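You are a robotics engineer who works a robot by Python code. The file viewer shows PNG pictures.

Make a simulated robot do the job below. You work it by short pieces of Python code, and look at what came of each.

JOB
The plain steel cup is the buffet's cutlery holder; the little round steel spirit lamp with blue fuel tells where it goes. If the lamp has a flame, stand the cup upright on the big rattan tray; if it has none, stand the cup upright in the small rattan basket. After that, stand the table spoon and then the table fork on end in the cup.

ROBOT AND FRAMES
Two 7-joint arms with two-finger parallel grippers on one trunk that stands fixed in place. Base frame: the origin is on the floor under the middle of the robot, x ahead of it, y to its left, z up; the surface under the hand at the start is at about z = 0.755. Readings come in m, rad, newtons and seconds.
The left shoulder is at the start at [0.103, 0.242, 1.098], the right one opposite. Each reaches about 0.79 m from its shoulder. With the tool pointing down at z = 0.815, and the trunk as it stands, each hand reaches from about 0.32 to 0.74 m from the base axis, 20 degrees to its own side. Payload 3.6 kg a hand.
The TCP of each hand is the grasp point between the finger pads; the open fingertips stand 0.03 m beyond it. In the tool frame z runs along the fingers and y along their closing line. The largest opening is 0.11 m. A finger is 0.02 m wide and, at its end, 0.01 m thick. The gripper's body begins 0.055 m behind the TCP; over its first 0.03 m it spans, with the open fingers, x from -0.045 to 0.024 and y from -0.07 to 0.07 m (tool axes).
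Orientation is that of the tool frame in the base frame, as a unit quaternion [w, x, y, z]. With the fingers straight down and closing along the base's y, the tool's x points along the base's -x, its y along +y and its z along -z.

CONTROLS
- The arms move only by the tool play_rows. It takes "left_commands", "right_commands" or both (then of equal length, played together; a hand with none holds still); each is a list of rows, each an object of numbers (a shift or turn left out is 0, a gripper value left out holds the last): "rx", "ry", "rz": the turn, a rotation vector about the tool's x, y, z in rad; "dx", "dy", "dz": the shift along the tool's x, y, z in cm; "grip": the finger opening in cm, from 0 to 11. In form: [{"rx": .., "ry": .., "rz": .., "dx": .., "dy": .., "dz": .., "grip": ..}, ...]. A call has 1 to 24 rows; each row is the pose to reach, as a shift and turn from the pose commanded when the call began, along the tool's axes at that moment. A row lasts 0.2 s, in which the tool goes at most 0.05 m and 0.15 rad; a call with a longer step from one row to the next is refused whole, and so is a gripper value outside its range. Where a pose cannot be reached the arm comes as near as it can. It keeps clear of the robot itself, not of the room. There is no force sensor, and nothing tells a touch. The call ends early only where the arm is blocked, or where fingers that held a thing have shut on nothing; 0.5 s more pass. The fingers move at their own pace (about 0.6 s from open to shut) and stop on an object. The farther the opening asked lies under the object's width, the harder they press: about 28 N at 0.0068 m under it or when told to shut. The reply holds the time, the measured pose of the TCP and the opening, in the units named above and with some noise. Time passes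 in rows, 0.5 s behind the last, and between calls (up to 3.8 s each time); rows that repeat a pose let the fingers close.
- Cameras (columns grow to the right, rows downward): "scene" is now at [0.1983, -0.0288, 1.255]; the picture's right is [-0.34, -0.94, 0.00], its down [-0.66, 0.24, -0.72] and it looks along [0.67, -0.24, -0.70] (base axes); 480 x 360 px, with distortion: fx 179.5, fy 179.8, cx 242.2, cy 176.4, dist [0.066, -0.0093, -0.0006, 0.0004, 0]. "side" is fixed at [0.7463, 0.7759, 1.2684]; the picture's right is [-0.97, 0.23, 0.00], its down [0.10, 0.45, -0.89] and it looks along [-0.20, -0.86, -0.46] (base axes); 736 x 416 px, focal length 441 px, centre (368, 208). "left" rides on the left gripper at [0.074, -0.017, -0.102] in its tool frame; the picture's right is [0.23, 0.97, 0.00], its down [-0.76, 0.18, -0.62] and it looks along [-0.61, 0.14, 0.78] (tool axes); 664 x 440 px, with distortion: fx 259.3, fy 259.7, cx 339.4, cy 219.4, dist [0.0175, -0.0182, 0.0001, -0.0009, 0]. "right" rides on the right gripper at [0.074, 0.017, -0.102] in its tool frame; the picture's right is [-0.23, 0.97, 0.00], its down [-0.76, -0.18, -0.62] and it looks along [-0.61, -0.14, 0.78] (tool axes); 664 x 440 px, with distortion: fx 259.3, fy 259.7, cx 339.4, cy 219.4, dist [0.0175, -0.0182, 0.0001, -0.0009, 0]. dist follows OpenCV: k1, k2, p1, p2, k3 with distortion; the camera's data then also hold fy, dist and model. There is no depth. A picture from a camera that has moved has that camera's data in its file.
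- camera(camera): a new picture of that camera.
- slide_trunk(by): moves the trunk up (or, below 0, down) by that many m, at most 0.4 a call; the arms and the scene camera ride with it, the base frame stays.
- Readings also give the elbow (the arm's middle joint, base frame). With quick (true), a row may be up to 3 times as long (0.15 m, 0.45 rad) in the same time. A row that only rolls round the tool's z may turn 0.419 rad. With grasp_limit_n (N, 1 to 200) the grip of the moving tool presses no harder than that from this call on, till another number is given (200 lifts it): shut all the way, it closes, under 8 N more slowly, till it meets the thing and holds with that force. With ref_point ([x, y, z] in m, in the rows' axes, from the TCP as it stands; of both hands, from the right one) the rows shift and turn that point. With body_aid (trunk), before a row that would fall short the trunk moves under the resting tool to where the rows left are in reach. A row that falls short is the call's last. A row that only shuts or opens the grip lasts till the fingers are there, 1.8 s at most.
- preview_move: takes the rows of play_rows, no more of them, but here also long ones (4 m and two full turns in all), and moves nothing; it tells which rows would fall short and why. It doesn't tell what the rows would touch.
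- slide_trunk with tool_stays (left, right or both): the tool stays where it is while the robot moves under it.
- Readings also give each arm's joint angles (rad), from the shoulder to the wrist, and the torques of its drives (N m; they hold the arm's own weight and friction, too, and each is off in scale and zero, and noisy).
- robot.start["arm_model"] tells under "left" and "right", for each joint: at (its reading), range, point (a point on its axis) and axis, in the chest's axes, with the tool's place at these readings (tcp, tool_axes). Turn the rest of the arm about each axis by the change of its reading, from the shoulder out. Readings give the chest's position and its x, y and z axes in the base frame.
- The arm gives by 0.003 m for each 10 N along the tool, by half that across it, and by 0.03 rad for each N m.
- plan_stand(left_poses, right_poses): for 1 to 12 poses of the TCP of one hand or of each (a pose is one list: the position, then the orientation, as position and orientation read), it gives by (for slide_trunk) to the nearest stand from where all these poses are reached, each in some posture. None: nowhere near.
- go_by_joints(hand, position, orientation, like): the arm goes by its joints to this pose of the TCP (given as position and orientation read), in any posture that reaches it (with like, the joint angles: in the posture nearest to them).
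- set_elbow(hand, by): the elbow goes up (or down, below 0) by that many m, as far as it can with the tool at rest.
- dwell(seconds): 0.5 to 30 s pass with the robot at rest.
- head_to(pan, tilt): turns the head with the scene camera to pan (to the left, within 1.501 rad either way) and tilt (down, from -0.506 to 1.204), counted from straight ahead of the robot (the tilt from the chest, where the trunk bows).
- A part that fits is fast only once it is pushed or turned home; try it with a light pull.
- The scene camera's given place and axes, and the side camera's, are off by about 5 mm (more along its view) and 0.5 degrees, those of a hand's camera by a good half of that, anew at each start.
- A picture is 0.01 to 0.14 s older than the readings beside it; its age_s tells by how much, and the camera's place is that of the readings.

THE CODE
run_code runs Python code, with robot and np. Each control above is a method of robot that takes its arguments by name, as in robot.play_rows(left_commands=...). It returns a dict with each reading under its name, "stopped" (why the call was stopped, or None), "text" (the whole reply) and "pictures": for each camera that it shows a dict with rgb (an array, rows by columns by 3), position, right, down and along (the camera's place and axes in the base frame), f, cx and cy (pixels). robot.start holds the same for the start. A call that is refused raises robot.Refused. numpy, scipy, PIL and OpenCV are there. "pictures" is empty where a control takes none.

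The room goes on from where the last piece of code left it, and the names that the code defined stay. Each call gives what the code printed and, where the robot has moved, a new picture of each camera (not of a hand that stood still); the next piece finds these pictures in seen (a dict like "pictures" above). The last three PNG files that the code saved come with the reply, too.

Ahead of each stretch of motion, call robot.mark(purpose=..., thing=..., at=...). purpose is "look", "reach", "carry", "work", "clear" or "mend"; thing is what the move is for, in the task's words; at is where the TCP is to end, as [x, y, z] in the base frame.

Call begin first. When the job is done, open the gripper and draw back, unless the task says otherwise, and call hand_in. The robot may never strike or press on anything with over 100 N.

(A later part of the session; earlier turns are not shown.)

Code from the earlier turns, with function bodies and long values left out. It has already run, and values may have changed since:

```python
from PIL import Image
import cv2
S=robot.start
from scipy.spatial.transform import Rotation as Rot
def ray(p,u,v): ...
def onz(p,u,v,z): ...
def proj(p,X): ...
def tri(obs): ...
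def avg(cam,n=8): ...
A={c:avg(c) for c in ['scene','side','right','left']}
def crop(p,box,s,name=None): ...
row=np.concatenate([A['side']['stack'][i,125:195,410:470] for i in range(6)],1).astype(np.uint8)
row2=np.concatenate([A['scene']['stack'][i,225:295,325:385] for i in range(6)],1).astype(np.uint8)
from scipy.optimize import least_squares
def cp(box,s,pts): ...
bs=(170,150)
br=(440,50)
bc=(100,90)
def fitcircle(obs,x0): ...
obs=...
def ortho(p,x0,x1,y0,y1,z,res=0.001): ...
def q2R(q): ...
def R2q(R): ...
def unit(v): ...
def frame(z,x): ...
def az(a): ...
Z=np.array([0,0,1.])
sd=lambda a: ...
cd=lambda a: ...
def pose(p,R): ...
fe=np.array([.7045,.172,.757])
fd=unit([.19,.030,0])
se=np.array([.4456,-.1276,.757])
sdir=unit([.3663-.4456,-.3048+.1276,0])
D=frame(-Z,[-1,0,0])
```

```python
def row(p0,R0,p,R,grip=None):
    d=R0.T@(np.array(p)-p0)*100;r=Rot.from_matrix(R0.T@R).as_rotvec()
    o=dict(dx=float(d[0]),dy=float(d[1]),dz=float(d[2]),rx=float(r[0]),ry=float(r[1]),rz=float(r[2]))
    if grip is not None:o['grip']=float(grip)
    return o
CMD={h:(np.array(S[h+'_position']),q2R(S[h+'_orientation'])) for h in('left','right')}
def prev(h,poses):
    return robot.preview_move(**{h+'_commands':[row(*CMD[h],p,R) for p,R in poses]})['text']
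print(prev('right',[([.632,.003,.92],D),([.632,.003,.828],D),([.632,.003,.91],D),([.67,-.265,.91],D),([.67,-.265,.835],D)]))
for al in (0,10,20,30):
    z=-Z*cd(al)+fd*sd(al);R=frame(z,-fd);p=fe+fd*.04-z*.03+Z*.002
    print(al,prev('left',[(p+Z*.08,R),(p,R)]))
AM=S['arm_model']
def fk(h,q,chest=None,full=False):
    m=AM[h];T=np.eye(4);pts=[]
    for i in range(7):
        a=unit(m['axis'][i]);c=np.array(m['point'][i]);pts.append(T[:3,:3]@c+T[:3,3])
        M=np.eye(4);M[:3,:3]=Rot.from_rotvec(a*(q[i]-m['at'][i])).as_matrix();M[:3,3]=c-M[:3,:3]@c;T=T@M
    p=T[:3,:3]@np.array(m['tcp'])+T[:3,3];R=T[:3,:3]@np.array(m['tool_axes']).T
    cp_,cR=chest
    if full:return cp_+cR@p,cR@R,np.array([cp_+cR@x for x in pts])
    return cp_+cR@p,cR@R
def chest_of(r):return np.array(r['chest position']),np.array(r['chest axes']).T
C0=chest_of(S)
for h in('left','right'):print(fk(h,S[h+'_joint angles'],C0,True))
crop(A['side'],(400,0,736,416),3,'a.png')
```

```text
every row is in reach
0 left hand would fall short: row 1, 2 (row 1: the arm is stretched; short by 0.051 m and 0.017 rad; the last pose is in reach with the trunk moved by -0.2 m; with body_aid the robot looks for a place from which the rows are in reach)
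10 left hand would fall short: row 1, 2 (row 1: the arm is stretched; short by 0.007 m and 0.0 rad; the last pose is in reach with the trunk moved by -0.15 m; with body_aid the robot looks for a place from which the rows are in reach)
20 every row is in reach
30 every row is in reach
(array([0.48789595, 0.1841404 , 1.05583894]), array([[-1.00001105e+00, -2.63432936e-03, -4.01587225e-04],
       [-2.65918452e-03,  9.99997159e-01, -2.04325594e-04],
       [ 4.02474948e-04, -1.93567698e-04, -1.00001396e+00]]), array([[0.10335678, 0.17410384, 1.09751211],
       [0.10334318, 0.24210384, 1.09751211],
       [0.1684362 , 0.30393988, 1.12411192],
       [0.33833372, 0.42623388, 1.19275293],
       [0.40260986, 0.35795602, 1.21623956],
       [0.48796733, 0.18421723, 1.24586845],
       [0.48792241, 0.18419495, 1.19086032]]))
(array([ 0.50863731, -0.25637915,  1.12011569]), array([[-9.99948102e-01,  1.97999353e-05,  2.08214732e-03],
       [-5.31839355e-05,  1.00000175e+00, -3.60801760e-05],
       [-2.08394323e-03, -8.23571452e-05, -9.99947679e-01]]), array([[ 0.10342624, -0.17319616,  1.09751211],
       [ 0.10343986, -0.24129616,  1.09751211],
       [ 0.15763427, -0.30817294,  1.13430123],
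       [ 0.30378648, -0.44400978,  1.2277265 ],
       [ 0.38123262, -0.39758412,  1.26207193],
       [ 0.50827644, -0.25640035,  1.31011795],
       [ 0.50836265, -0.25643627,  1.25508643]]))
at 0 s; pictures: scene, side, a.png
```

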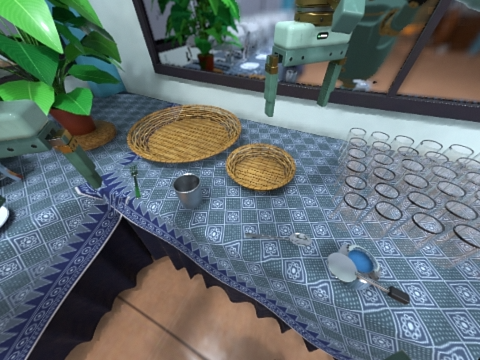

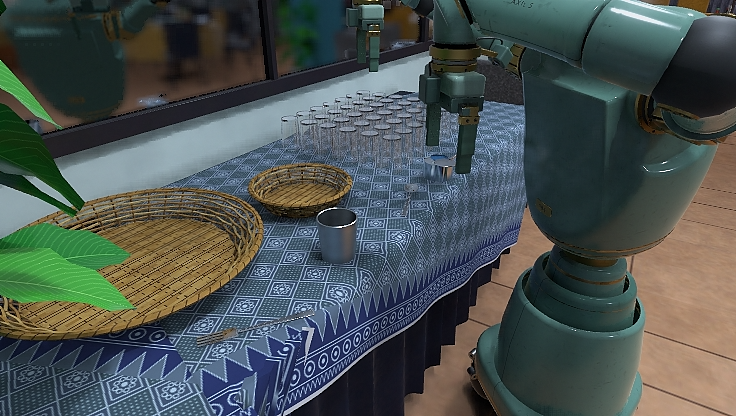

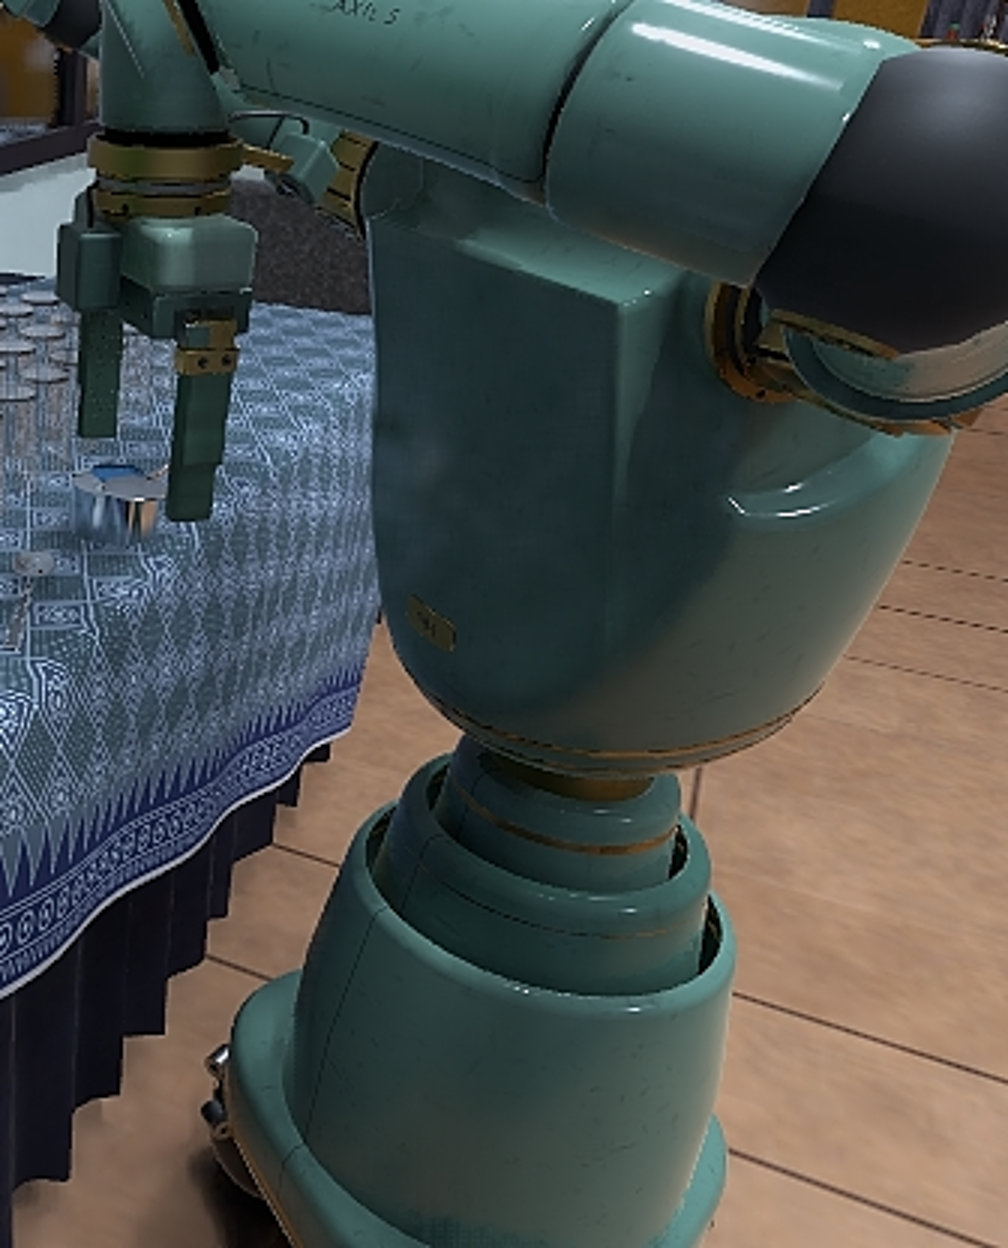

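```python
from scipy.spatial.transform import Slerp
def ik(h,p,R,q0,chest):
    m=AM[h];lo,hi=np.array(m['range']).T
    def f(q):
        pp,RR=fk(h,q,chest)
        return np.concatenate([(pp-p)*100,Rot.from_matrix(RR.T@R).as_rotvec()*20,(q-q0)*0.3])
    s=least_squares(f,np.clip(q0,lo+1e-3,hi-1e-3),bounds=(lo,hi));return s.x,np.linalg.norm(s.fun[:6])
def interp(a,b,t):
    return np.array(a[0])*(1-t)+np.array(b[0])*t, a[1]@Rot.from_rotvec(Rot.from_matrix(a[1].T@b[1]).as_rotvec()*t).as_matrix()
def sim(h,poses,q,chest,start=None,n=5):
    a=start or CMD[h];q=np.array(q)
    for b in poses:
        me=0
        for t in np.linspace(0,1,n+1)[1:]:
            q,e=ik(h,*interp(a,b,t),q,chest);me=max(me,e)
        a=b;pts=fk(h,q,chest,True)[2]
        print(np.round(b[0],3),q.round(2),'err',round(me,2),'elbow',pts[3].round(2),'wrist',pts[5].round(2))
    return q
CUP=np.array([.667,-.255,0])
Rc=frame(-Z,az(180+25))
als=12
zs=-Z*cd(als)+sdir*sd(als);Rs=frame(zs,sdir);ps=se+sdir*.045-zs*.03+Z*.002
def ins(a,lean,al,xsign,foot,L):
    u=az(a)*sd(lean)+Z*cd(lean);pit=lean+al
    z=az(a)*cd(pit)-Z*sd(pit);R=frame(z,Z*xsign);return foot+u*L-z*.028,R,u
pi_,Ri,u=ins(0,18,als,-1,CUP+Z*.766,.15)
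pr=[([.632,.003,.92],Rc),([.632,.003,.828],Rc),([.632,.003,.91],Rc),(CUP+Z*.91,Rc),(CUP+Z*.835,Rc),(CUP+Z*.92,Rc),(ps+Z*.08,Rs),(ps,Rs),(ps+Z*.1,Rs),(pi_+u*.12,Ri),(pi_,Ri)]
sim('right',pr,S['right_joint angles'],C0);print(prev('right',pr))
al=20
zf=-Z*cd(al)+fd*sd(al);Rf=frame(zf,-fd);pf=fe+fd*.04-zf*.03+Z*.002
for a in (-50,-70):
    pj,Rj,uj=ins(a,-8,al,1,CUP+Z*.766,.153)
    pl=[(pf+Z*.08,Rf),(pf,Rf),(pf+Z*.1,Rf),(pj+uj*.12,Rj),(pj,Rj)]
    sim('left',pl,S['left_joint angles'],C0);print(prev('left',pl))
def shift(pa,pb,c,hw,z=.755,m=.02):
    a=cv2.cvtColor(ortho(pa,c[0]-hw,c[0]+hw,c[1]-hw,c[1]+hw,z,.0005),cv2.COLOR_RGB2GRAY).astype(np.float32)
    b=cv2.cvtColor(ortho(pb,c[0]-hw-m,c[0]+hw+m,c[1]-hw-m,c[1]+hw+m,z,.0005),cv2.COLOR_RGB2GRAY).astype(np.float32)
    hp=lambda i:cv2.GaussianBlur(i,(0,0),2)-cv2.GaussianBlur(i,(0,0),14)
    r=cv2.matchTemplate(hp(b),hp(a),cv2.TM_CCOEFF_NORMED);i,j=np.unravel_index(r.argmax(),r.shape)
    return round(m-i*.0005,4),round(m-j*.0005,4),round(float(r.max()),2)
for c in [(.69,-.30),(.52,-.26),(.62,-.45),(.74,.08),(.52,-.14)]:
    print(c,'side',shift(A['right'],A['side'],c,.04),'scene',shift(A['right'],A['scene'],c,.04))
Image.fromarray(np.concatenate([ortho(A[c],.54,.84,-.42,-.12,.76,.0006) for c in ['scene','side','right']],1)).save('a.png')
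```

```text
[0.632 0.003 0.92 ] [ 1.83 -0.09 -1.58  0.72  2.22 -1.93  0.99] err 0.01 elbow [ 0.41 -0.18  1.11] wrist [0.63 0.   1.11]
[0.632 0.003 0.828] [ 1.68 -0.12 -1.63  0.64  2.06 -1.73  0.87] err 0.0 elbow [ 0.41 -0.17  1.06] wrist [0.63 0.   1.02]
[0.632 0.003 0.91 ] [ 1.82 -0.09 -1.59  0.72  2.21 -1.91  0.98] err 0.0 elbow [ 0.41 -0.18  1.1 ] wrist [0.63 0.   1.1 ]
[ 0.667 -0.255  0.91 ] [ 1.79  0.46 -1.53  0.92  2.17 -1.94  0.65] err 0.0 elbow [ 0.4  -0.35  1.1 ] wrist [ 0.67 -0.26  1.1 ]
[ 0.667 -0.255  0.835] [ 1.66  0.44 -1.54  0.87  2.04 -1.77  0.54] err 0.0 elbow [ 0.4  -0.35  1.06] wrist [ 0.67 -0.26  1.03]
[ 0.667 -0.255  0.92 ] [ 1.81  0.46 -1.53  0.92  2.19 -1.96  0.66] err 0.0 elbow [ 0.4  -0.35  1.1 ] wrist [ 0.67 -0.26  1.11]
[ 0.43  -0.163  0.868] [ 1.8   0.64 -1.71  2.04  2.23 -2.02  0.93] err 0.0 elbow [ 0.37 -0.4   1.09] wrist [ 0.45 -0.13  1.05]
[ 0.43  -0.163  0.788] [ 1.59  0.62 -1.73  1.97  1.97 -1.93  0.86] err 0.0 elbow [ 0.37 -0.4   1.04] wrist [ 0.45 -0.13  0.97]
[ 0.43  -0.163  0.888] [ 1.86  0.64 -1.71  2.05  2.29 -2.04  0.94] err 0.0 elbow [ 0.37 -0.4   1.11] wrist [ 0.45 -0.13  1.07]
[ 0.726 -0.255  1.037] [ 1.7   0.78 -1.3   1.6   1.04 -1.24  1.3 ] err 0.0 elbow [ 0.35 -0.44  1.08] wrist [ 0.56 -0.26  1.13]
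[ 0.689 -0.255  0.923] [ 1.46  0.86 -1.36  1.75  0.72 -1.15  1.5 ] err 0.0 elbow [ 0.32 -0.46  1.03] wrist [ 0.52 -0.26  1.02]
every row is in reach
[0.734 0.177 0.867] [ 1.7   0.26 -1.54  0.82  1.68 -1.48  1.19] err 0.01 elbow [0.41 0.29 1.07] wrist [0.67 0.17 1.05]
[0.734 0.177 0.787] [ 1.57  0.19 -1.56  0.66  1.59 -1.29  1.08] err 0.0 elbow [0.41 0.27 1.03] wrist [0.67 0.17 0.97]
[0.734 0.177 0.887] [ 1.73  0.27 -1.53  0.83  1.71 -1.52  1.21] err 0.0 elbow [0.41 0.3  1.08] wrist [0.67 0.17 1.07]
[ 0.625 -0.205  1.042] [ 2.37 -0.29 -2.43  1.35  2.73  0.53  2.76] err 0.08 elbow [0.36 0.14 1.24] wrist [ 0.51 -0.06  1.08]
[ 0.636 -0.218  0.923] [ 2.04 -0.37 -2.52  1.13  2.58  0.63  2.72] err 0.0 elbow [0.39 0.11 1.14] wrist [ 0.52 -0.08  0.96]
every row is in reach
[0.734 0.177 0.867] [ 1.7   0.26 -1.54  0.82  1.68 -1.48  1.19] err 0.01 elbow [0.41 0.29 1.07] wrist [0.67 0.17 1.05]
[0.734 0.177 0.787] [ 1.57  0.19 -1.56  0.66  1.59 -1.29  1.08] err 0.0 elbow [0.41 0.27 1.03] wrist [0.67 0.17 0.97]
[0.734 0.177 0.887] [ 1.73  0.27 -1.53  0.83  1.71 -1.52  1.21] err 0.0 elbow [0.41 0.3  1.08] wrist [0.67 0.17 1.07]
[ 0.645 -0.194  1.042] [ 1.66  0.01 -1.37  1.08  1.96 -0.42  2.73] err 0.02 elbow [0.41 0.22 1.06] wrist [ 0.58 -0.02  1.08]
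[ 0.65  -0.209  0.923] [ 1.36 -0.14 -1.16  0.83  2.04 -0.48  2.24] err 0.0 elbow [0.38 0.17 0.98] wrist [ 0.59 -0.03  0.96]
every row is in reach
(0.69, -0.3) side (np.float64(-0.004), np.float64(-0.0115), 0.86) scene (np.float64(-0.0015), np.float64(-0.008), 0.77)
(0.52, -0.26) side (np.float64(0.001), np.float64(0.0025), 0.69) scene (np.float64(-0.006), np.float64(-0.0035), 0.68)
(0.62, -0.45) side (np.float64(0.003), np.float64(0.0085), 0.24) scene (np.float64(-0.0055), np.float64(-0.0065), 0.4)
(0.74, 0.08) side (np.float64(0.0), np.float64(0.0035), 0.47) scene (np.float64(-0.0015), np.float64(0.0), 0.28)
(0.52, -0.14) side (np.float64(0.0), np.float64(0.002), 0.78) scene (np.float64(-0.006), np.float64(-0.002), 0.67)
at 0 s; pictures: scene, side, a.png
```

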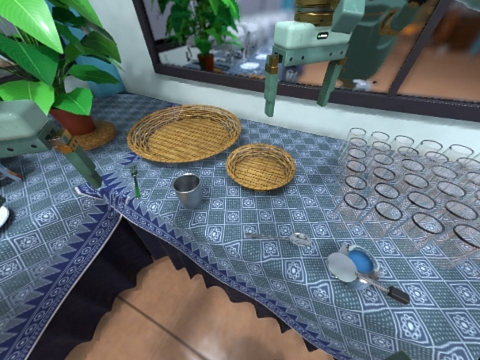

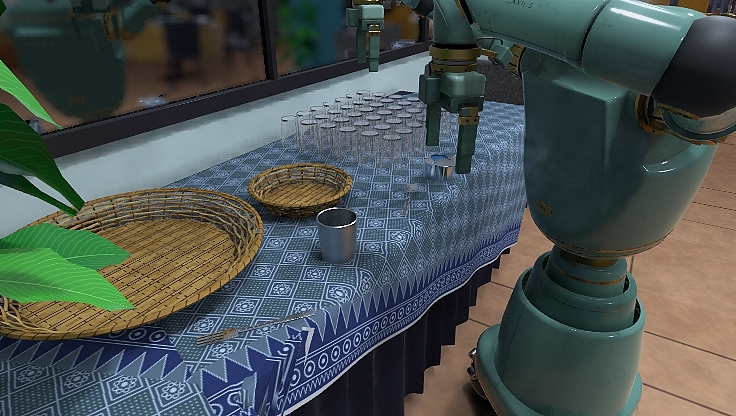

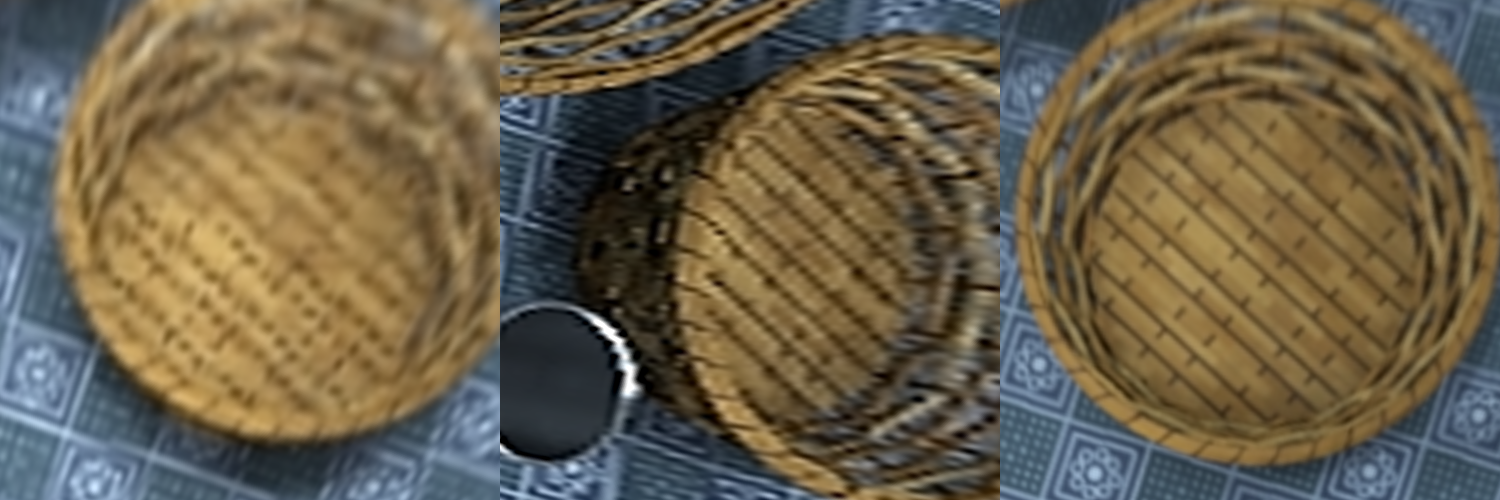

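```python
LAST={}
def plan(h,wps,blend=0.04,vmax=0.042,wmax=0.135,grip=None,start=None,vend=None):
    W=[start or CMD[h]]+[(np.array(p,float),R) for p,R in wps]
    seg=lambda a,b:max(np.linalg.norm(a[0]-b[0]),1e-6)
    dense=[]
    cur=W[0]
    for i in range(1,len(W)):
        if i<len(W)-1:
            bl=blend[i-1] if np.ndim(blend) else blend
            a=interp(W[i-1],W[i],1-min(.5,bl/seg(W[i-1],W[i])));b=interp(W[i],W[i+1],min(.5,bl/seg(W[i],W[i+1])))
            dense+=[interp(cur,a,t) for t in np.linspace(0,1,40,endpoint=False)]
            dense+=[interp(interp(a,W[i],t),interp(W[i],b,t),t) for t in np.linspace(0,1,40,endpoint=False)]
            cur=b
        else: dense+=[interp(cur,W[i],t) for t in np.linspace(0,1,40)]
    c=np.cumsum([0]+[max(np.linalg.norm(a[0]-b[0])/vmax,Rot.from_matrix(a[1].T@b[1]).magnitude()/wmax,1e-9) for a,b in zip(dense,dense[1:])])
    n=2
    while True:
        v=np.array([min(1,(k+.7)/2.2,(n-k-.3)/2.6) for k in range(n)])
        if v.sum()>=c[-1]:break
        n+=1
    s=np.cumsum(v)/v.sum()*c[-1];out=[]
    for x in s:
        f=np.interp(x,c,np.arange(len(c)));i=min(int(f),len(c)-2);out.append(interp(dense[i],dense[i+1],f-i))
    return out
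def rows_of(h,ps,grip=None):
    n=len(ps)
    g=[None]*n if grip is None else ([grip]*n if np.ndim(grip)==0 else list(np.interp(np.arange(1,n+1)/n,[0,grip[2] if len(grip)>2 else 0,.85,1],[grip[0],grip[0],grip[1],grip[1]])))
    return [row(*CMD[h],p,R,gg) for (p,R),gg in zip(ps,g)]
def report(h,r):
    LAST['r']=r
    p=np.array(r[h+'_position']);R=q2R(r[h+'_orientation'])
    print('t',r['time_s'],'stopped',r['stopped'],'pos',p,'err mm',((p-CMD[h][0])*1e3).round(1),'rot err',Rot.from_matrix(CMD[h][1].T@R).as_rotvec().round(3),'grip',r[h+'_grip_width'],'\n q',r[h+'_joint angles'],'tau',r[h+'_joint torques'],'elbow',r[h+'_elbow'],'chest',r['chest position'])
    if r['stopped'] or 'short' in r['text']:print(r['text'])
def play(h,ps,grip=None,**kw):
    assert len(ps)<=24,len(ps)
    r=robot.play_rows(**{h+'_commands':rows_of(h,ps,grip)},**kw)
    CMD[h]=ps[-1];report(h,r);return r
def setgrip(h,g,**kw):
    r=robot.play_rows(**{h+'_commands':[dict(grip=g)]},**kw);report(h,r);return r
def mark(purpose,thing,p):robot.mark(purpose=purpose,thing=thing,at=[round(float(v),4) for v in p])
ps_=plan('right',[([.625,-.012,.96],Rc),([.632,.003,.90],Rc)],blend=.06)
print(len(ps_),robot.preview_move(right_commands=rows_of('right',ps_))['text'])
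mark('reach','steel cup',[.632,.003,.83])
r=play('right',ps_)
```

```text
11 every row is in reach
t 3.0 stopped None pos [0.6325 0.0035 0.8998] err mm [ 0.5  0.5 -0.2] rot err [ 0.     0.    -0.001] grip 0.1098 
 q [1.787, -0.08, -1.56, 0.738, 2.161, -1.899, 0.991] tau [19.06, 0.63, 4.69, -0.35, 0.24, -0.06, 0.17] elbow [0.4137, -0.1893, 1.093] chest [0.0848, 0.0006, 1.1019]
at 3 s; pictures: scene, right, side
```

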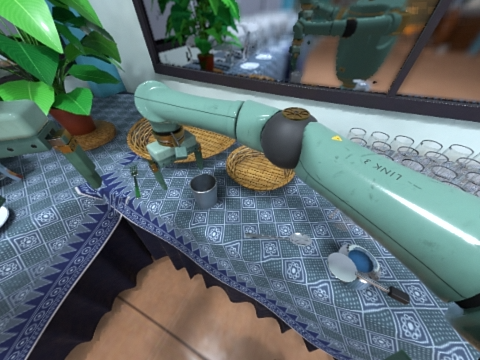

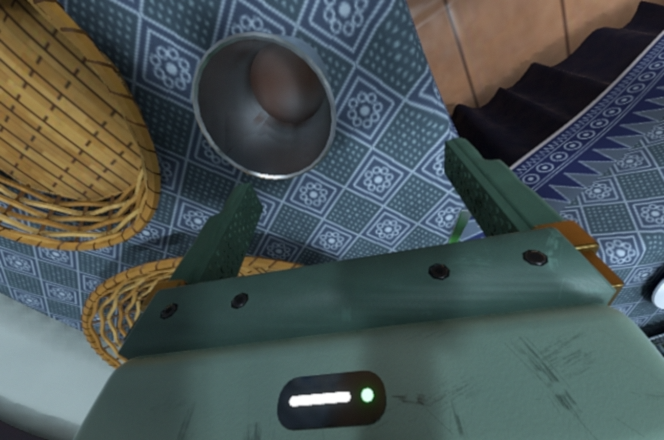

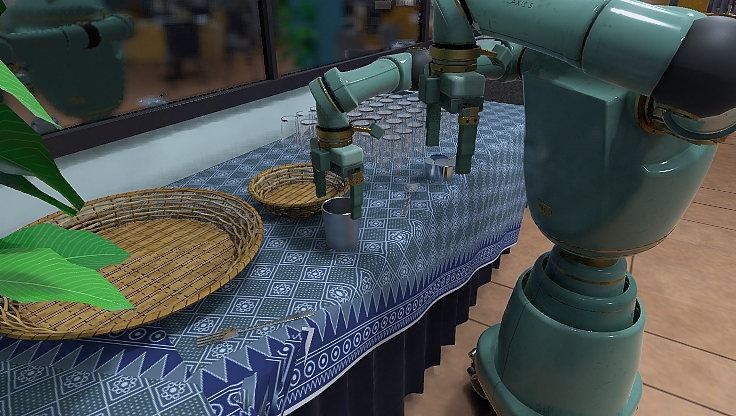

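```python
B={c:avg(c,4) for c in ['scene','side','right']}
crop(B['right'],(170,10,370,200),5,'a.png')
i1=crop(B['side'],(300,130,480,270),4);i2=crop(B['scene'],(160,150,250,220),8)
Image.fromarray(np.concatenate([np.array(i1),np.array(i2)],1)).save('b.png')
d1=np.abs(B['scene']['rgb'].astype(int)-A['scene']['rgb']);d2=np.abs(B['side']['rgb'].astype(int)-A['side']['rgb'])
Image.fromarray(np.clip(np.concatenate([d1,d2[:360]],1)*3,0,255).astype(np.uint8)).save('c.png')
```

```text
at 3 s; pictures: a.png, b.png, c.png
```

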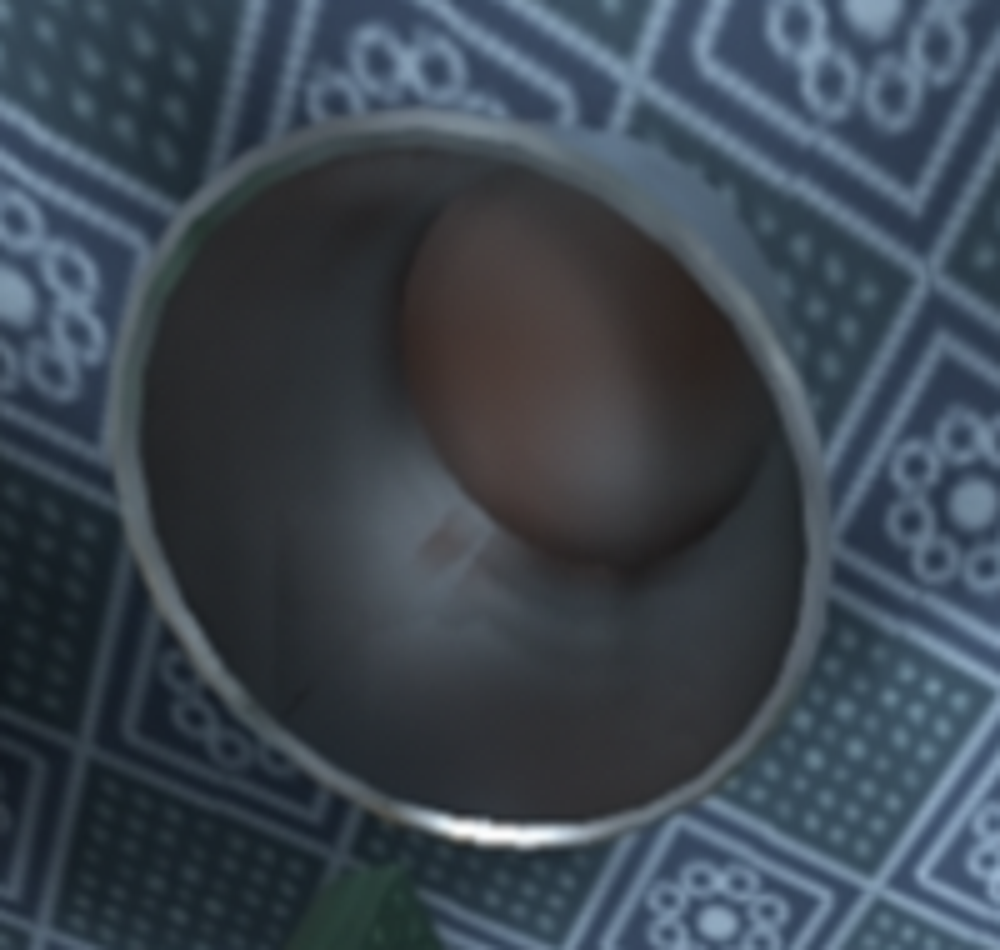

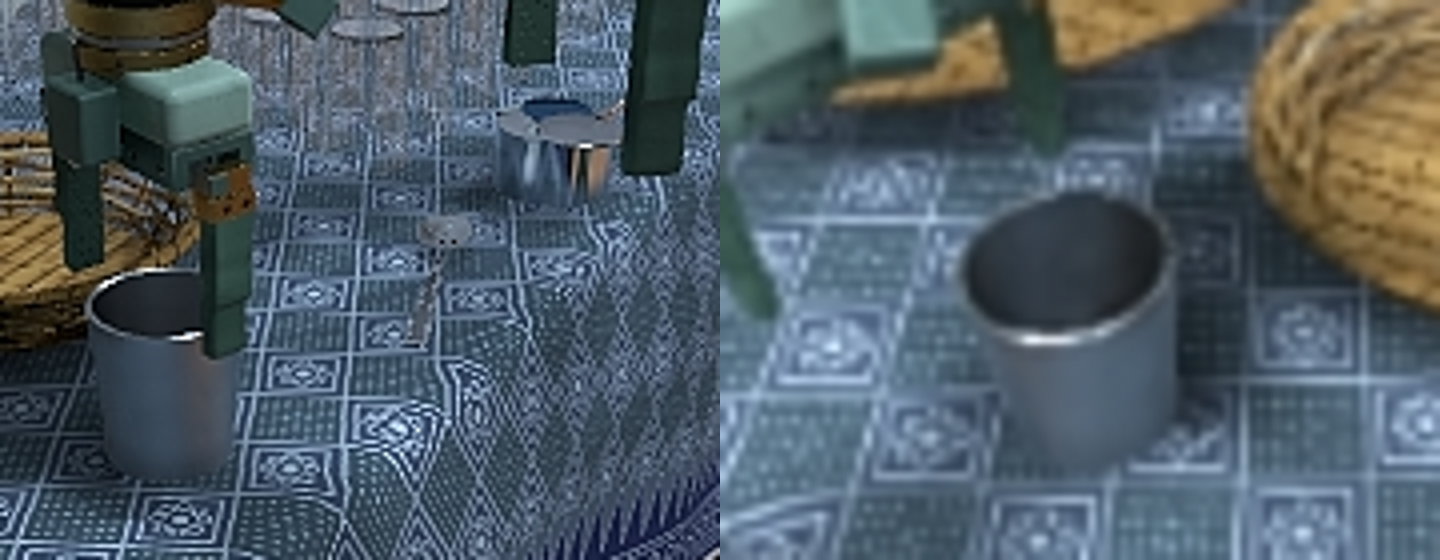

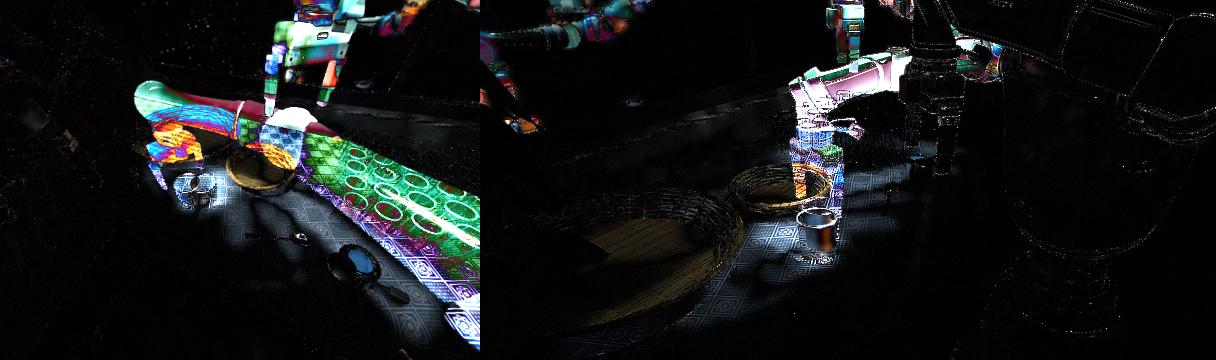

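```python
obs=[(B['right'],cp((170,10),5,[(107,420),(430,112),(832,550),(520,848),(200,190),(215,695),(745,765),(740,280)])),
(B['side'],cp((300,130),4,[(84,310),(160,268),(160,342),(110,333),(110,280)])),
(B['scene'],cp((160,150),8,[(958-720,275),(1175-720,250),(1090-720,190),(1045-720,347)]))]
print('cup rim',fitcircle(obs,[.61,-.05,.843,.041]))
def circz(p,pts,z):
    X=np.array([onz(p,*q,z) for q in pts])
    s=least_squares(lambda x:np.hypot(X[:,0]-x[0],X[:,1]-x[1])-x[2],[*X.mean(0)[:2],.03]);return s.x.round(4)
for o in obs: print(circz(*o,.843))
print('bottom',circz(B['right'],cp((170,10),5,[(402,320),(440,210),(450,470),(620,570),(760,470)]),.758))
```

```text
cup rim (array([ 0.6156623 , -0.04701207,  0.84220175,  0.04216877]), array([0.39, 0.64, 0.19, 0.14, 0.31, 0.72, 0.32, 0.51, 0.16, 0.24, 0.1 ,
       0.18, 0.15, 0.14, 0.26, 0.5 , 1.01]))
[ 0.6154 -0.047   0.042 ]
[ 0.6143 -0.0454  0.0429]
[ 0.6114 -0.047   0.0425]
bottom [ 0.6146 -0.0466  0.0318]
at 3 s; pictures: none, as the robot has not moved
```

```python
c0=np.array([.615,-.0472,0])
ps_=plan('right',[(c0+Z*.895,Rc),(c0+Z*.832,Rc)],blend=.02,vmax=.028)
print(len(ps_),np.round([p for p,R in ps_],3))
mark('reach','steel cup',c0+Z*.832)
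r=play('right',ps_)
```

```text
6 [[ 0.629 -0.005  0.899]
 [ 0.622 -0.025  0.897]
 [ 0.615 -0.046  0.884]
 [ 0.615 -0.047  0.857]
 [ 0.615 -0.047  0.839]
 [ 0.615 -0.047  0.832]]
t 4.5 stopped None pos [ 0.6138 -0.047   0.8319] err mm [-1.2  0.2 -0.1] rot err [-0.002 -0.    -0.001] grip 0.1098 
 q [1.669, 0.133, -1.585, 1.031, 2.019, -1.773, 1.018] tau [18.83, 0.35, 6.11, 0.16, 0.14, -0.02, 0.27] elbow [0.4137, -0.2547, 1.0544] chest [0.0848, 0.0005, 1.1018]
at 5 s; pictures: scene, right, side
```

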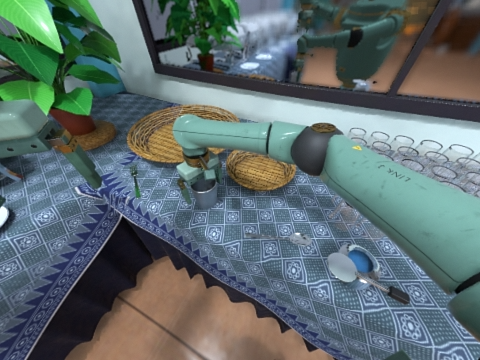

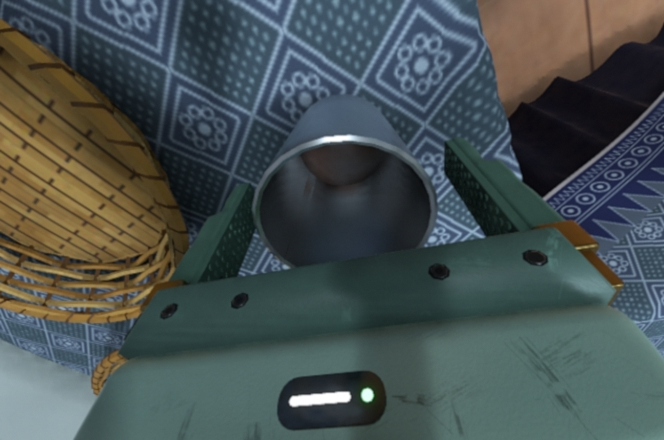

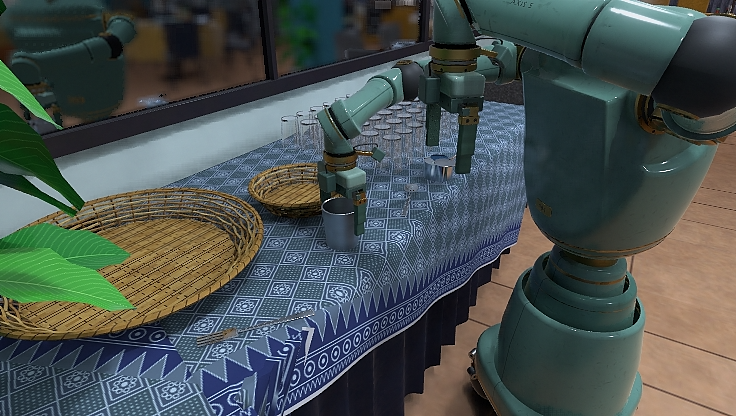

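```python
print(circz(seen['right'],[(253,205),(339,134.5),(437.5,208),(278,158),(410,157)],.8425))
r=setgrip('right',0,grasp_limit_n=20)
```

```text
[ 0.614  -0.0437  0.0415]
t 5.9 stopped None pos [ 0.614  -0.0473  0.8319] err mm [-1.  -0.1 -0.1] rot err [-0.003  0.003  0.001] grip 0.0796 
 q [1.667, 0.133, -1.583, 1.028, 2.023, -1.775, 1.014] tau [18.68, 0.59, 6.34, -0.37, 0.19, 0.03, 0.19] elbow [0.4137, -0.2547, 1.0544] chest [0.0849, 0.0005, 1.1018]
at 6 s; pictures: scene, right, side
```

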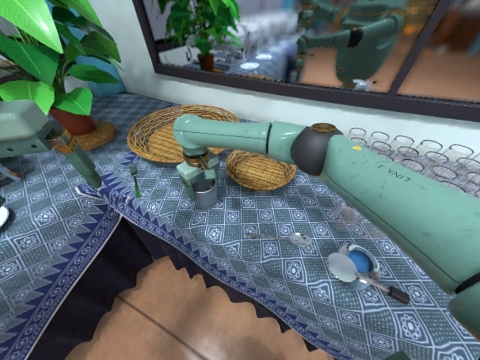

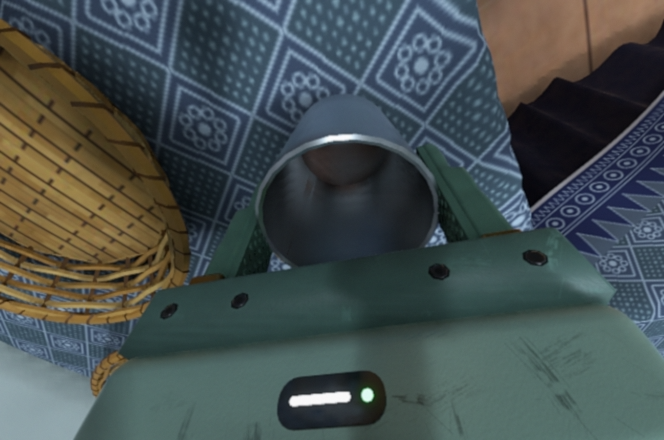

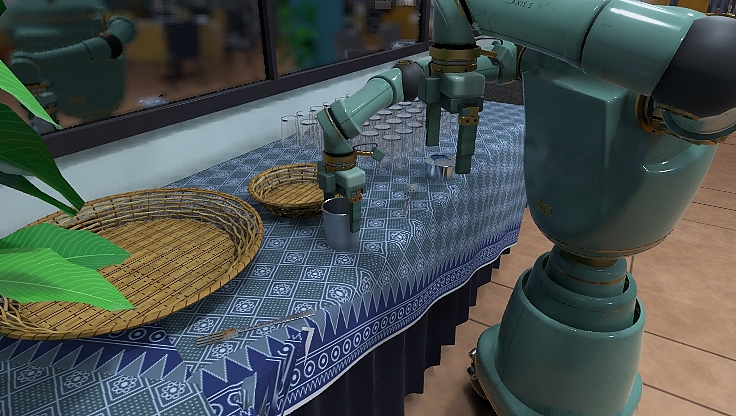

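```python
G0=seen['right']
CUP=np.array([.670,-.258,0])
Rc2=frame(-Z,az(180+40))
ps_=plan('right',[(c0+Z*.922,Rc),(CUP+Z*.922,Rc2),(CUP+Z*.865,Rc2)],blend=[.04,.04],vmax=.035)
print(len(ps_),robot.preview_move(right_commands=rows_of('right',ps_))['text'])
mark('carry','steel cup',CUP+Z*.839)
r=play('right',ps_)
```

```text
12 every row is in reach
t 8.7 stopped None pos [ 0.6689 -0.2581  0.8653] err mm [-1.1 -0.1  0.3] rot err [0.004 0.001 0.002] grip 0.0797 
 q [1.66, 0.45, -1.396, 0.89, 2.012, -1.916, 0.351] tau [19.45, 1.05, 5.97, 0.42, 0.23, -0.02, 0.2] elbow [0.3933, -0.351, 1.0581] chest [0.0849, 0.0003, 1.1018]
at 9 s; pictures: scene, right, side
```

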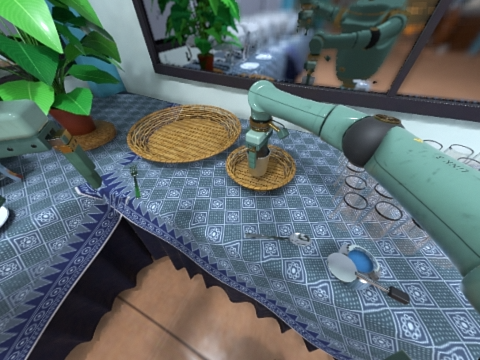

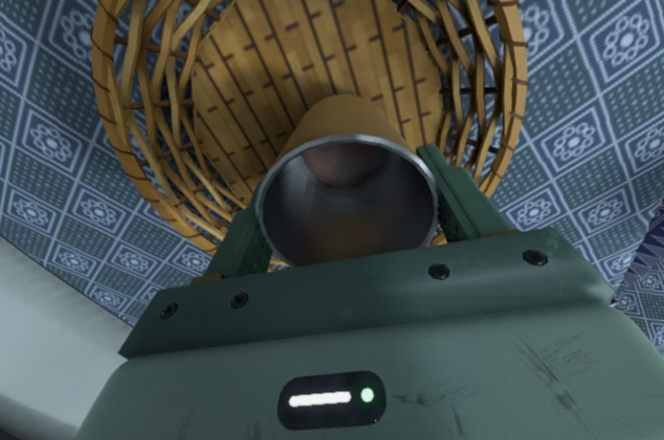

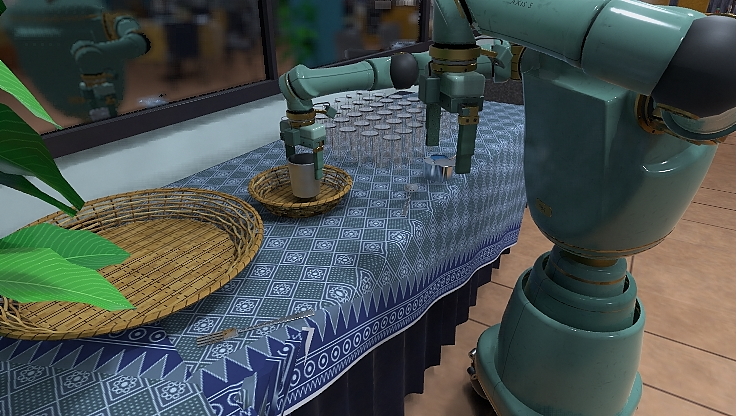

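```python
r=play('right',[(CUP+Z*z,Rc2) for z in (.856,.846,.840,.838)])
```

```text
t 9.7 stopped None pos [ 0.669  -0.2579  0.8402] err mm [-1.   0.1  2.2] rot err [0.002 0.001 0.   ] grip 0.0797 
 q [1.616, 0.436, -1.391, 0.864, 1.963, -1.857, 0.307] tau [16.77, 0.73, 5.09, 0.58, 0.23, 0.06, 0.12] elbow [0.3955, -0.3476, 1.0445] chest [0.0846, 0.0004, 1.1019]
at 10 s; pictures: scene, right, side
```

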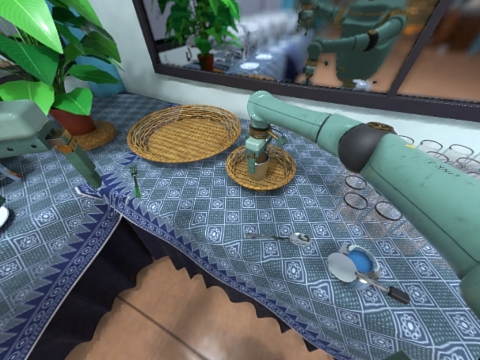

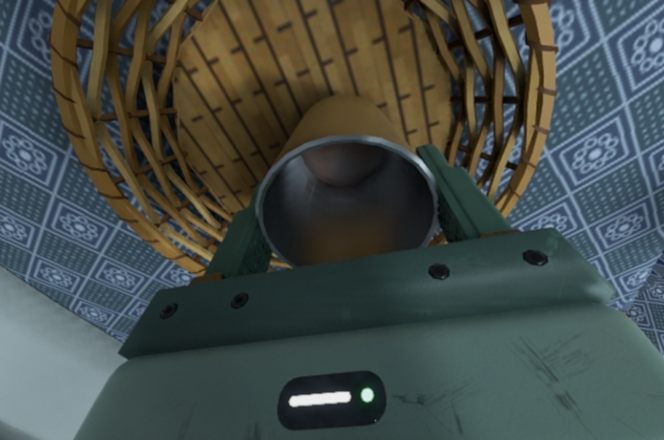

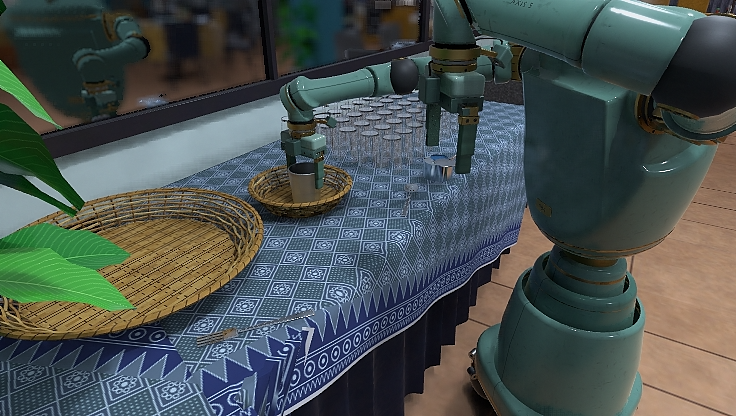

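```python
mark('clear','steel cup',CUP+Z*.92)
r=setgrip('right',10.6)
Rs=frame(-Z,sdir);ps=se+sdir*.055;ps[2]=0
up=[(CUP+Z*z,Rc2) for z in (.85,.873)]
ps_=up+plan('right',[(CUP+Z*.925,Rc2),(ps+Z*.90,Rs),(ps+Z*.83,Rs)],blend=[.025,.06],vmax=.04,start=up[-1])[1:]
rw=rows_of('right',ps_,(10.6,3.6,.35))
print(len(ps_),np.round([list(p)+[x['grip']] for (p,R),x in zip(ps_,rw)],3),robot.preview_move(right_commands=rw)['text'])
mark('reach','table spoon',ps+Z*.786)
r=play('right',ps_,(10.6,3.6,.35))
```

```text
t 10.4 stopped None pos [ 0.6689 -0.2577  0.8377] err mm [-1.1  0.3 -0.3] rot err [0.002 0.001 0.   ] grip 0.1057 
 q [1.613, 0.436, -1.391, 0.864, 1.962, -1.854, 0.305] tau [19.35, 1.22, 5.14, 0.9, 0.17, -0.04, 0.18] elbow [0.3933, -0.3468, 1.0467] chest [0.0847, 0.0004, 1.1018]
12 [[ 0.67  -0.258  0.85  10.6  ]
 [ 0.67  -0.258  0.873 10.6  ]
 [ 0.666 -0.257  0.916 10.6  ]
 [ 0.631 -0.245  0.921 10.6  ]
 [ 0.593 -0.233  0.917  9.667]
 [ 0.556 -0.221  0.913  8.5  ]
 [ 0.518 -0.209  0.91   7.333]
 [ 0.481 -0.197  0.906  6.167]
 [ 0.444 -0.185  0.897  5.   ]
 [ 0.423 -0.178  0.867  3.833]
 [ 0.423 -0.178  0.841  3.6  ]
 [ 0.423 -0.178  0.83   3.6  ]] every row is in reach
t 13.3 stopped None pos [ 0.4219 -0.1762  0.8313] err mm [-1.2  1.6  1.3] rot err [-0.001  0.002  0.004] grip 0.0357 
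 q [1.546, 0.824, -1.545, 2.166, 1.925, -1.861, 0.787] tau [12.68, 1.39, 6.33, 0.68, 0.27, -0.11, 0.17] elbow [0.3288, -0.4491, 1.0384] chest [0.0847, 0.0003, 1.1015]
at 13 s; pictures: scene, right, side
```

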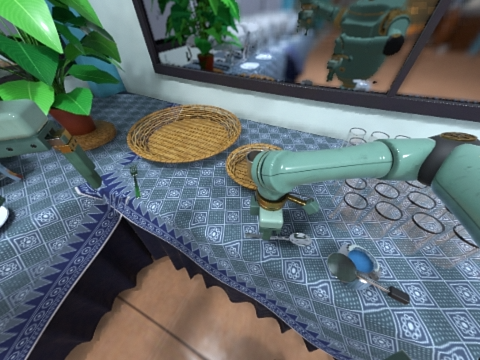

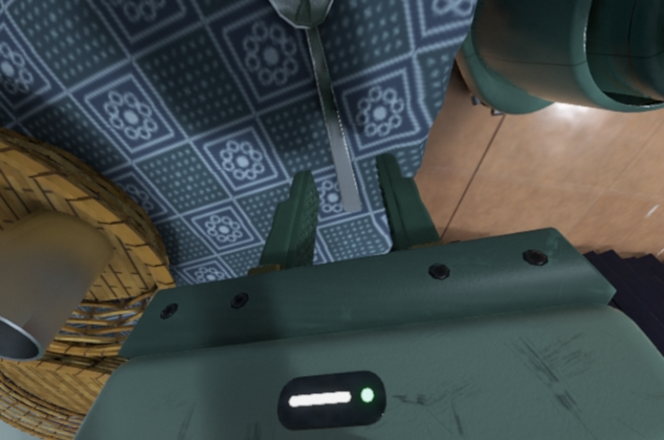

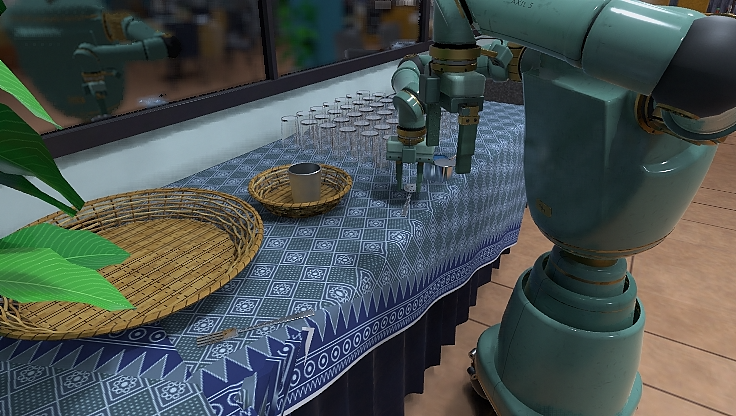

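```python
E={c:avg(c,5) for c in ['scene','side','right']}
crop(E['right'],(250,0,450,260),4,'a.png')
Image.fromarray(np.concatenate([ortho(p,.33,.53,-.33,-.08,.756,.0004) for p in [E['right'],A['scene']]],1)).save('b.png')
for c in [(.50,-.22),(.51,-.16)]:
    for z in (.75,.755,.76):print(c,z,shift(E['right'],A['right'],c,.025,z),shift(E['right'],A['side'],c,.025,z))
pm=np.array(r['right_position']);Rm=q2R(r['right_orientation'])
for y in(-.01785,.01785):
    print(proj(E['right'],[pm+Rm@np.array([x,y,.03]) for x in(-.01,.01)]))
crop(E['side'],(240,130,360,230),8,'c.png')
```

```text
(0.5, -0.22) 0.75 (np.float64(0.0025), np.float64(0.003), 0.93) (np.float64(0.0), np.float64(-0.005), 0.72)
(0.5, -0.22) 0.755 (np.float64(0.005), np.float64(0.003), 0.94) (np.float64(0.006), np.float64(0.0055), 0.71)
(0.5, -0.22) 0.76 (np.float64(0.008), np.float64(0.0035), 0.92) (np.float64(0.012), np.float64(0.0155), 0.69)
(0.51, -0.16) 0.75 (np.float64(0.002), np.float64(0.002), 0.53) (np.float64(-0.001), np.float64(-0.0065), 0.46)
(0.51, -0.16) 0.755 (np.float64(0.0055), np.float64(0.0035), 0.53) (np.float64(0.005), np.float64(0.0035), 0.54)
(0.51, -0.16) 0.76 (np.float64(0.0085), np.float64(0.0045), 0.54) (np.float64(0.012), np.float64(0.017), 0.54)
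[[316.58269943 200.9742443 ]
 [306.77037477 172.62316183]]
[[374.11427407 189.82006613]
 [368.89582725 159.52662289]]
at 13 s; pictures: a.png, b.png, c.png
```

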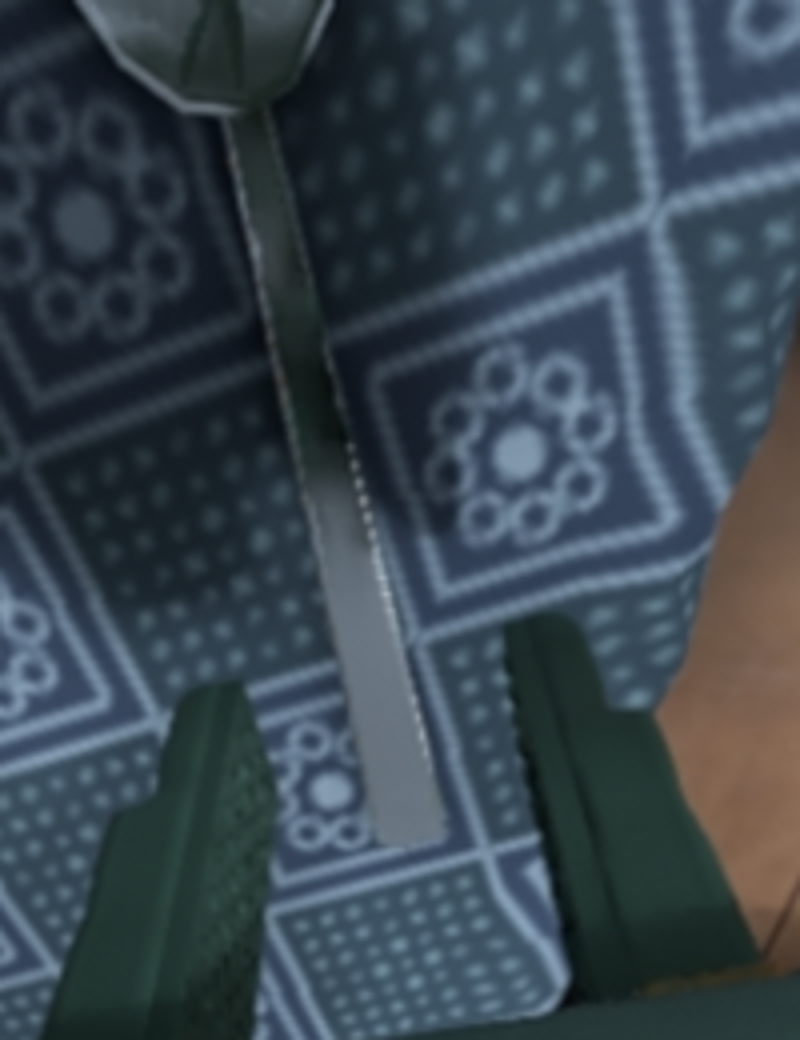

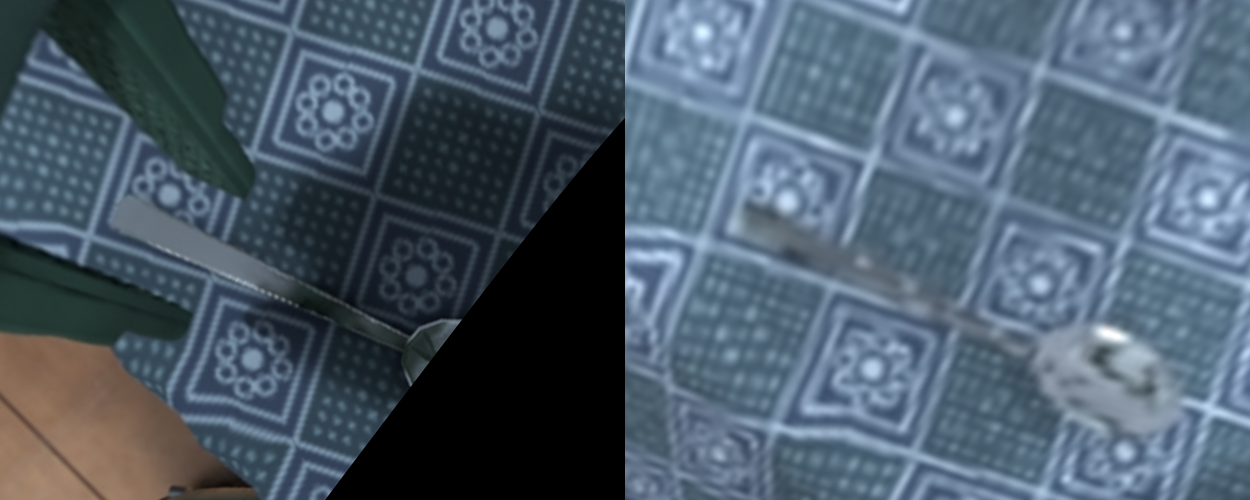

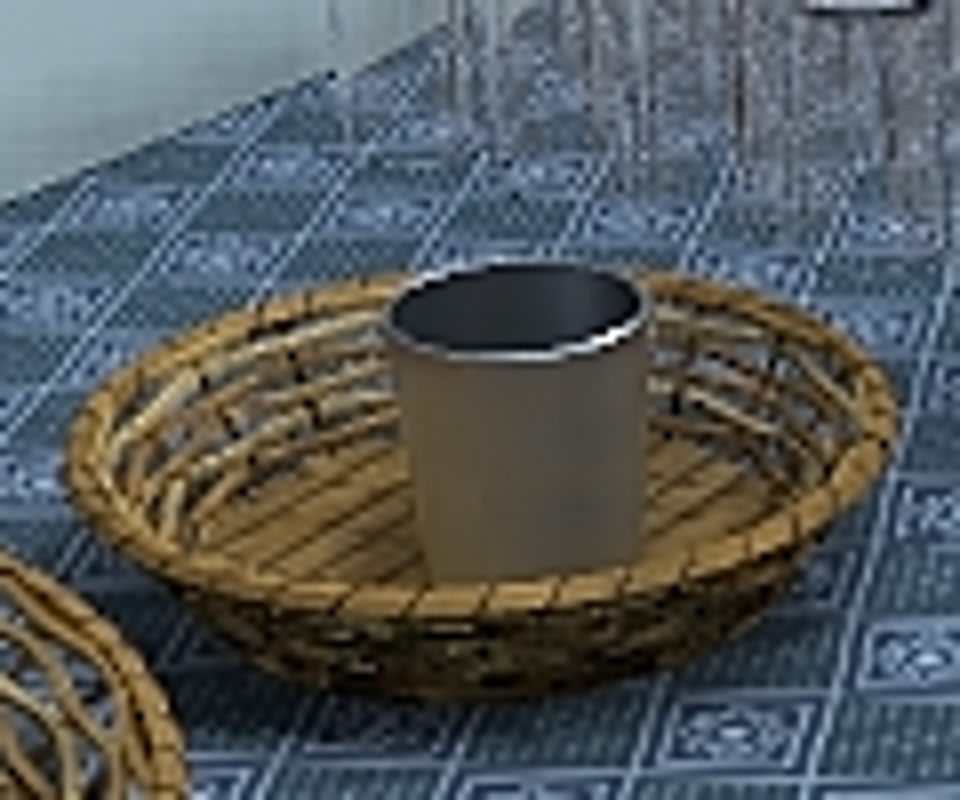

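```python
def corr(p,dr=-.003,dd=.0018,da=0):
    q=dict(p);q['position']=p['position']+dr*p['right']+dd*p['down']+da*p['along'];return q
Ec=corr(E['right'])
e_=onz(Ec,*cp((250,0),4,[(410,845)])[0],.757);n_=onz(Ec,*cp((250,0),4,[(247,115)])[0],.760)
print(e_,n_)
sdir=unit((n_-e_)*[1,1,0]);se=e_
Rs=frame(-Z,sdir);ps=(se+sdir*.055)*[1,1,0]
mark('reach','table spoon',ps+Z*.785)
r=play('right',[(ps+Z*z,Rs) for z in(.819,.801,.790,.7852)])
```

```text
[ 0.45066396 -0.12724195  0.757     ] [ 0.39548229 -0.24234897  0.76      ]
t 14.5 stopped None pos [ 0.4267 -0.1762  0.7873] err mm [-0.2  0.6  2.1] rot err [-0.004  0.002  0.002] grip 0.0357 
 q [1.44, 0.801, -1.56, 2.094, 1.782, -1.787, 0.742] tau [11.69, 1.46, 6.53, 1.37, 0.16, 0.03, 0.16] elbow [0.325, -0.4477, 1.0119] chest [0.0848, 0.0004, 1.1015]
at 15 s; pictures: scene, right, side
```

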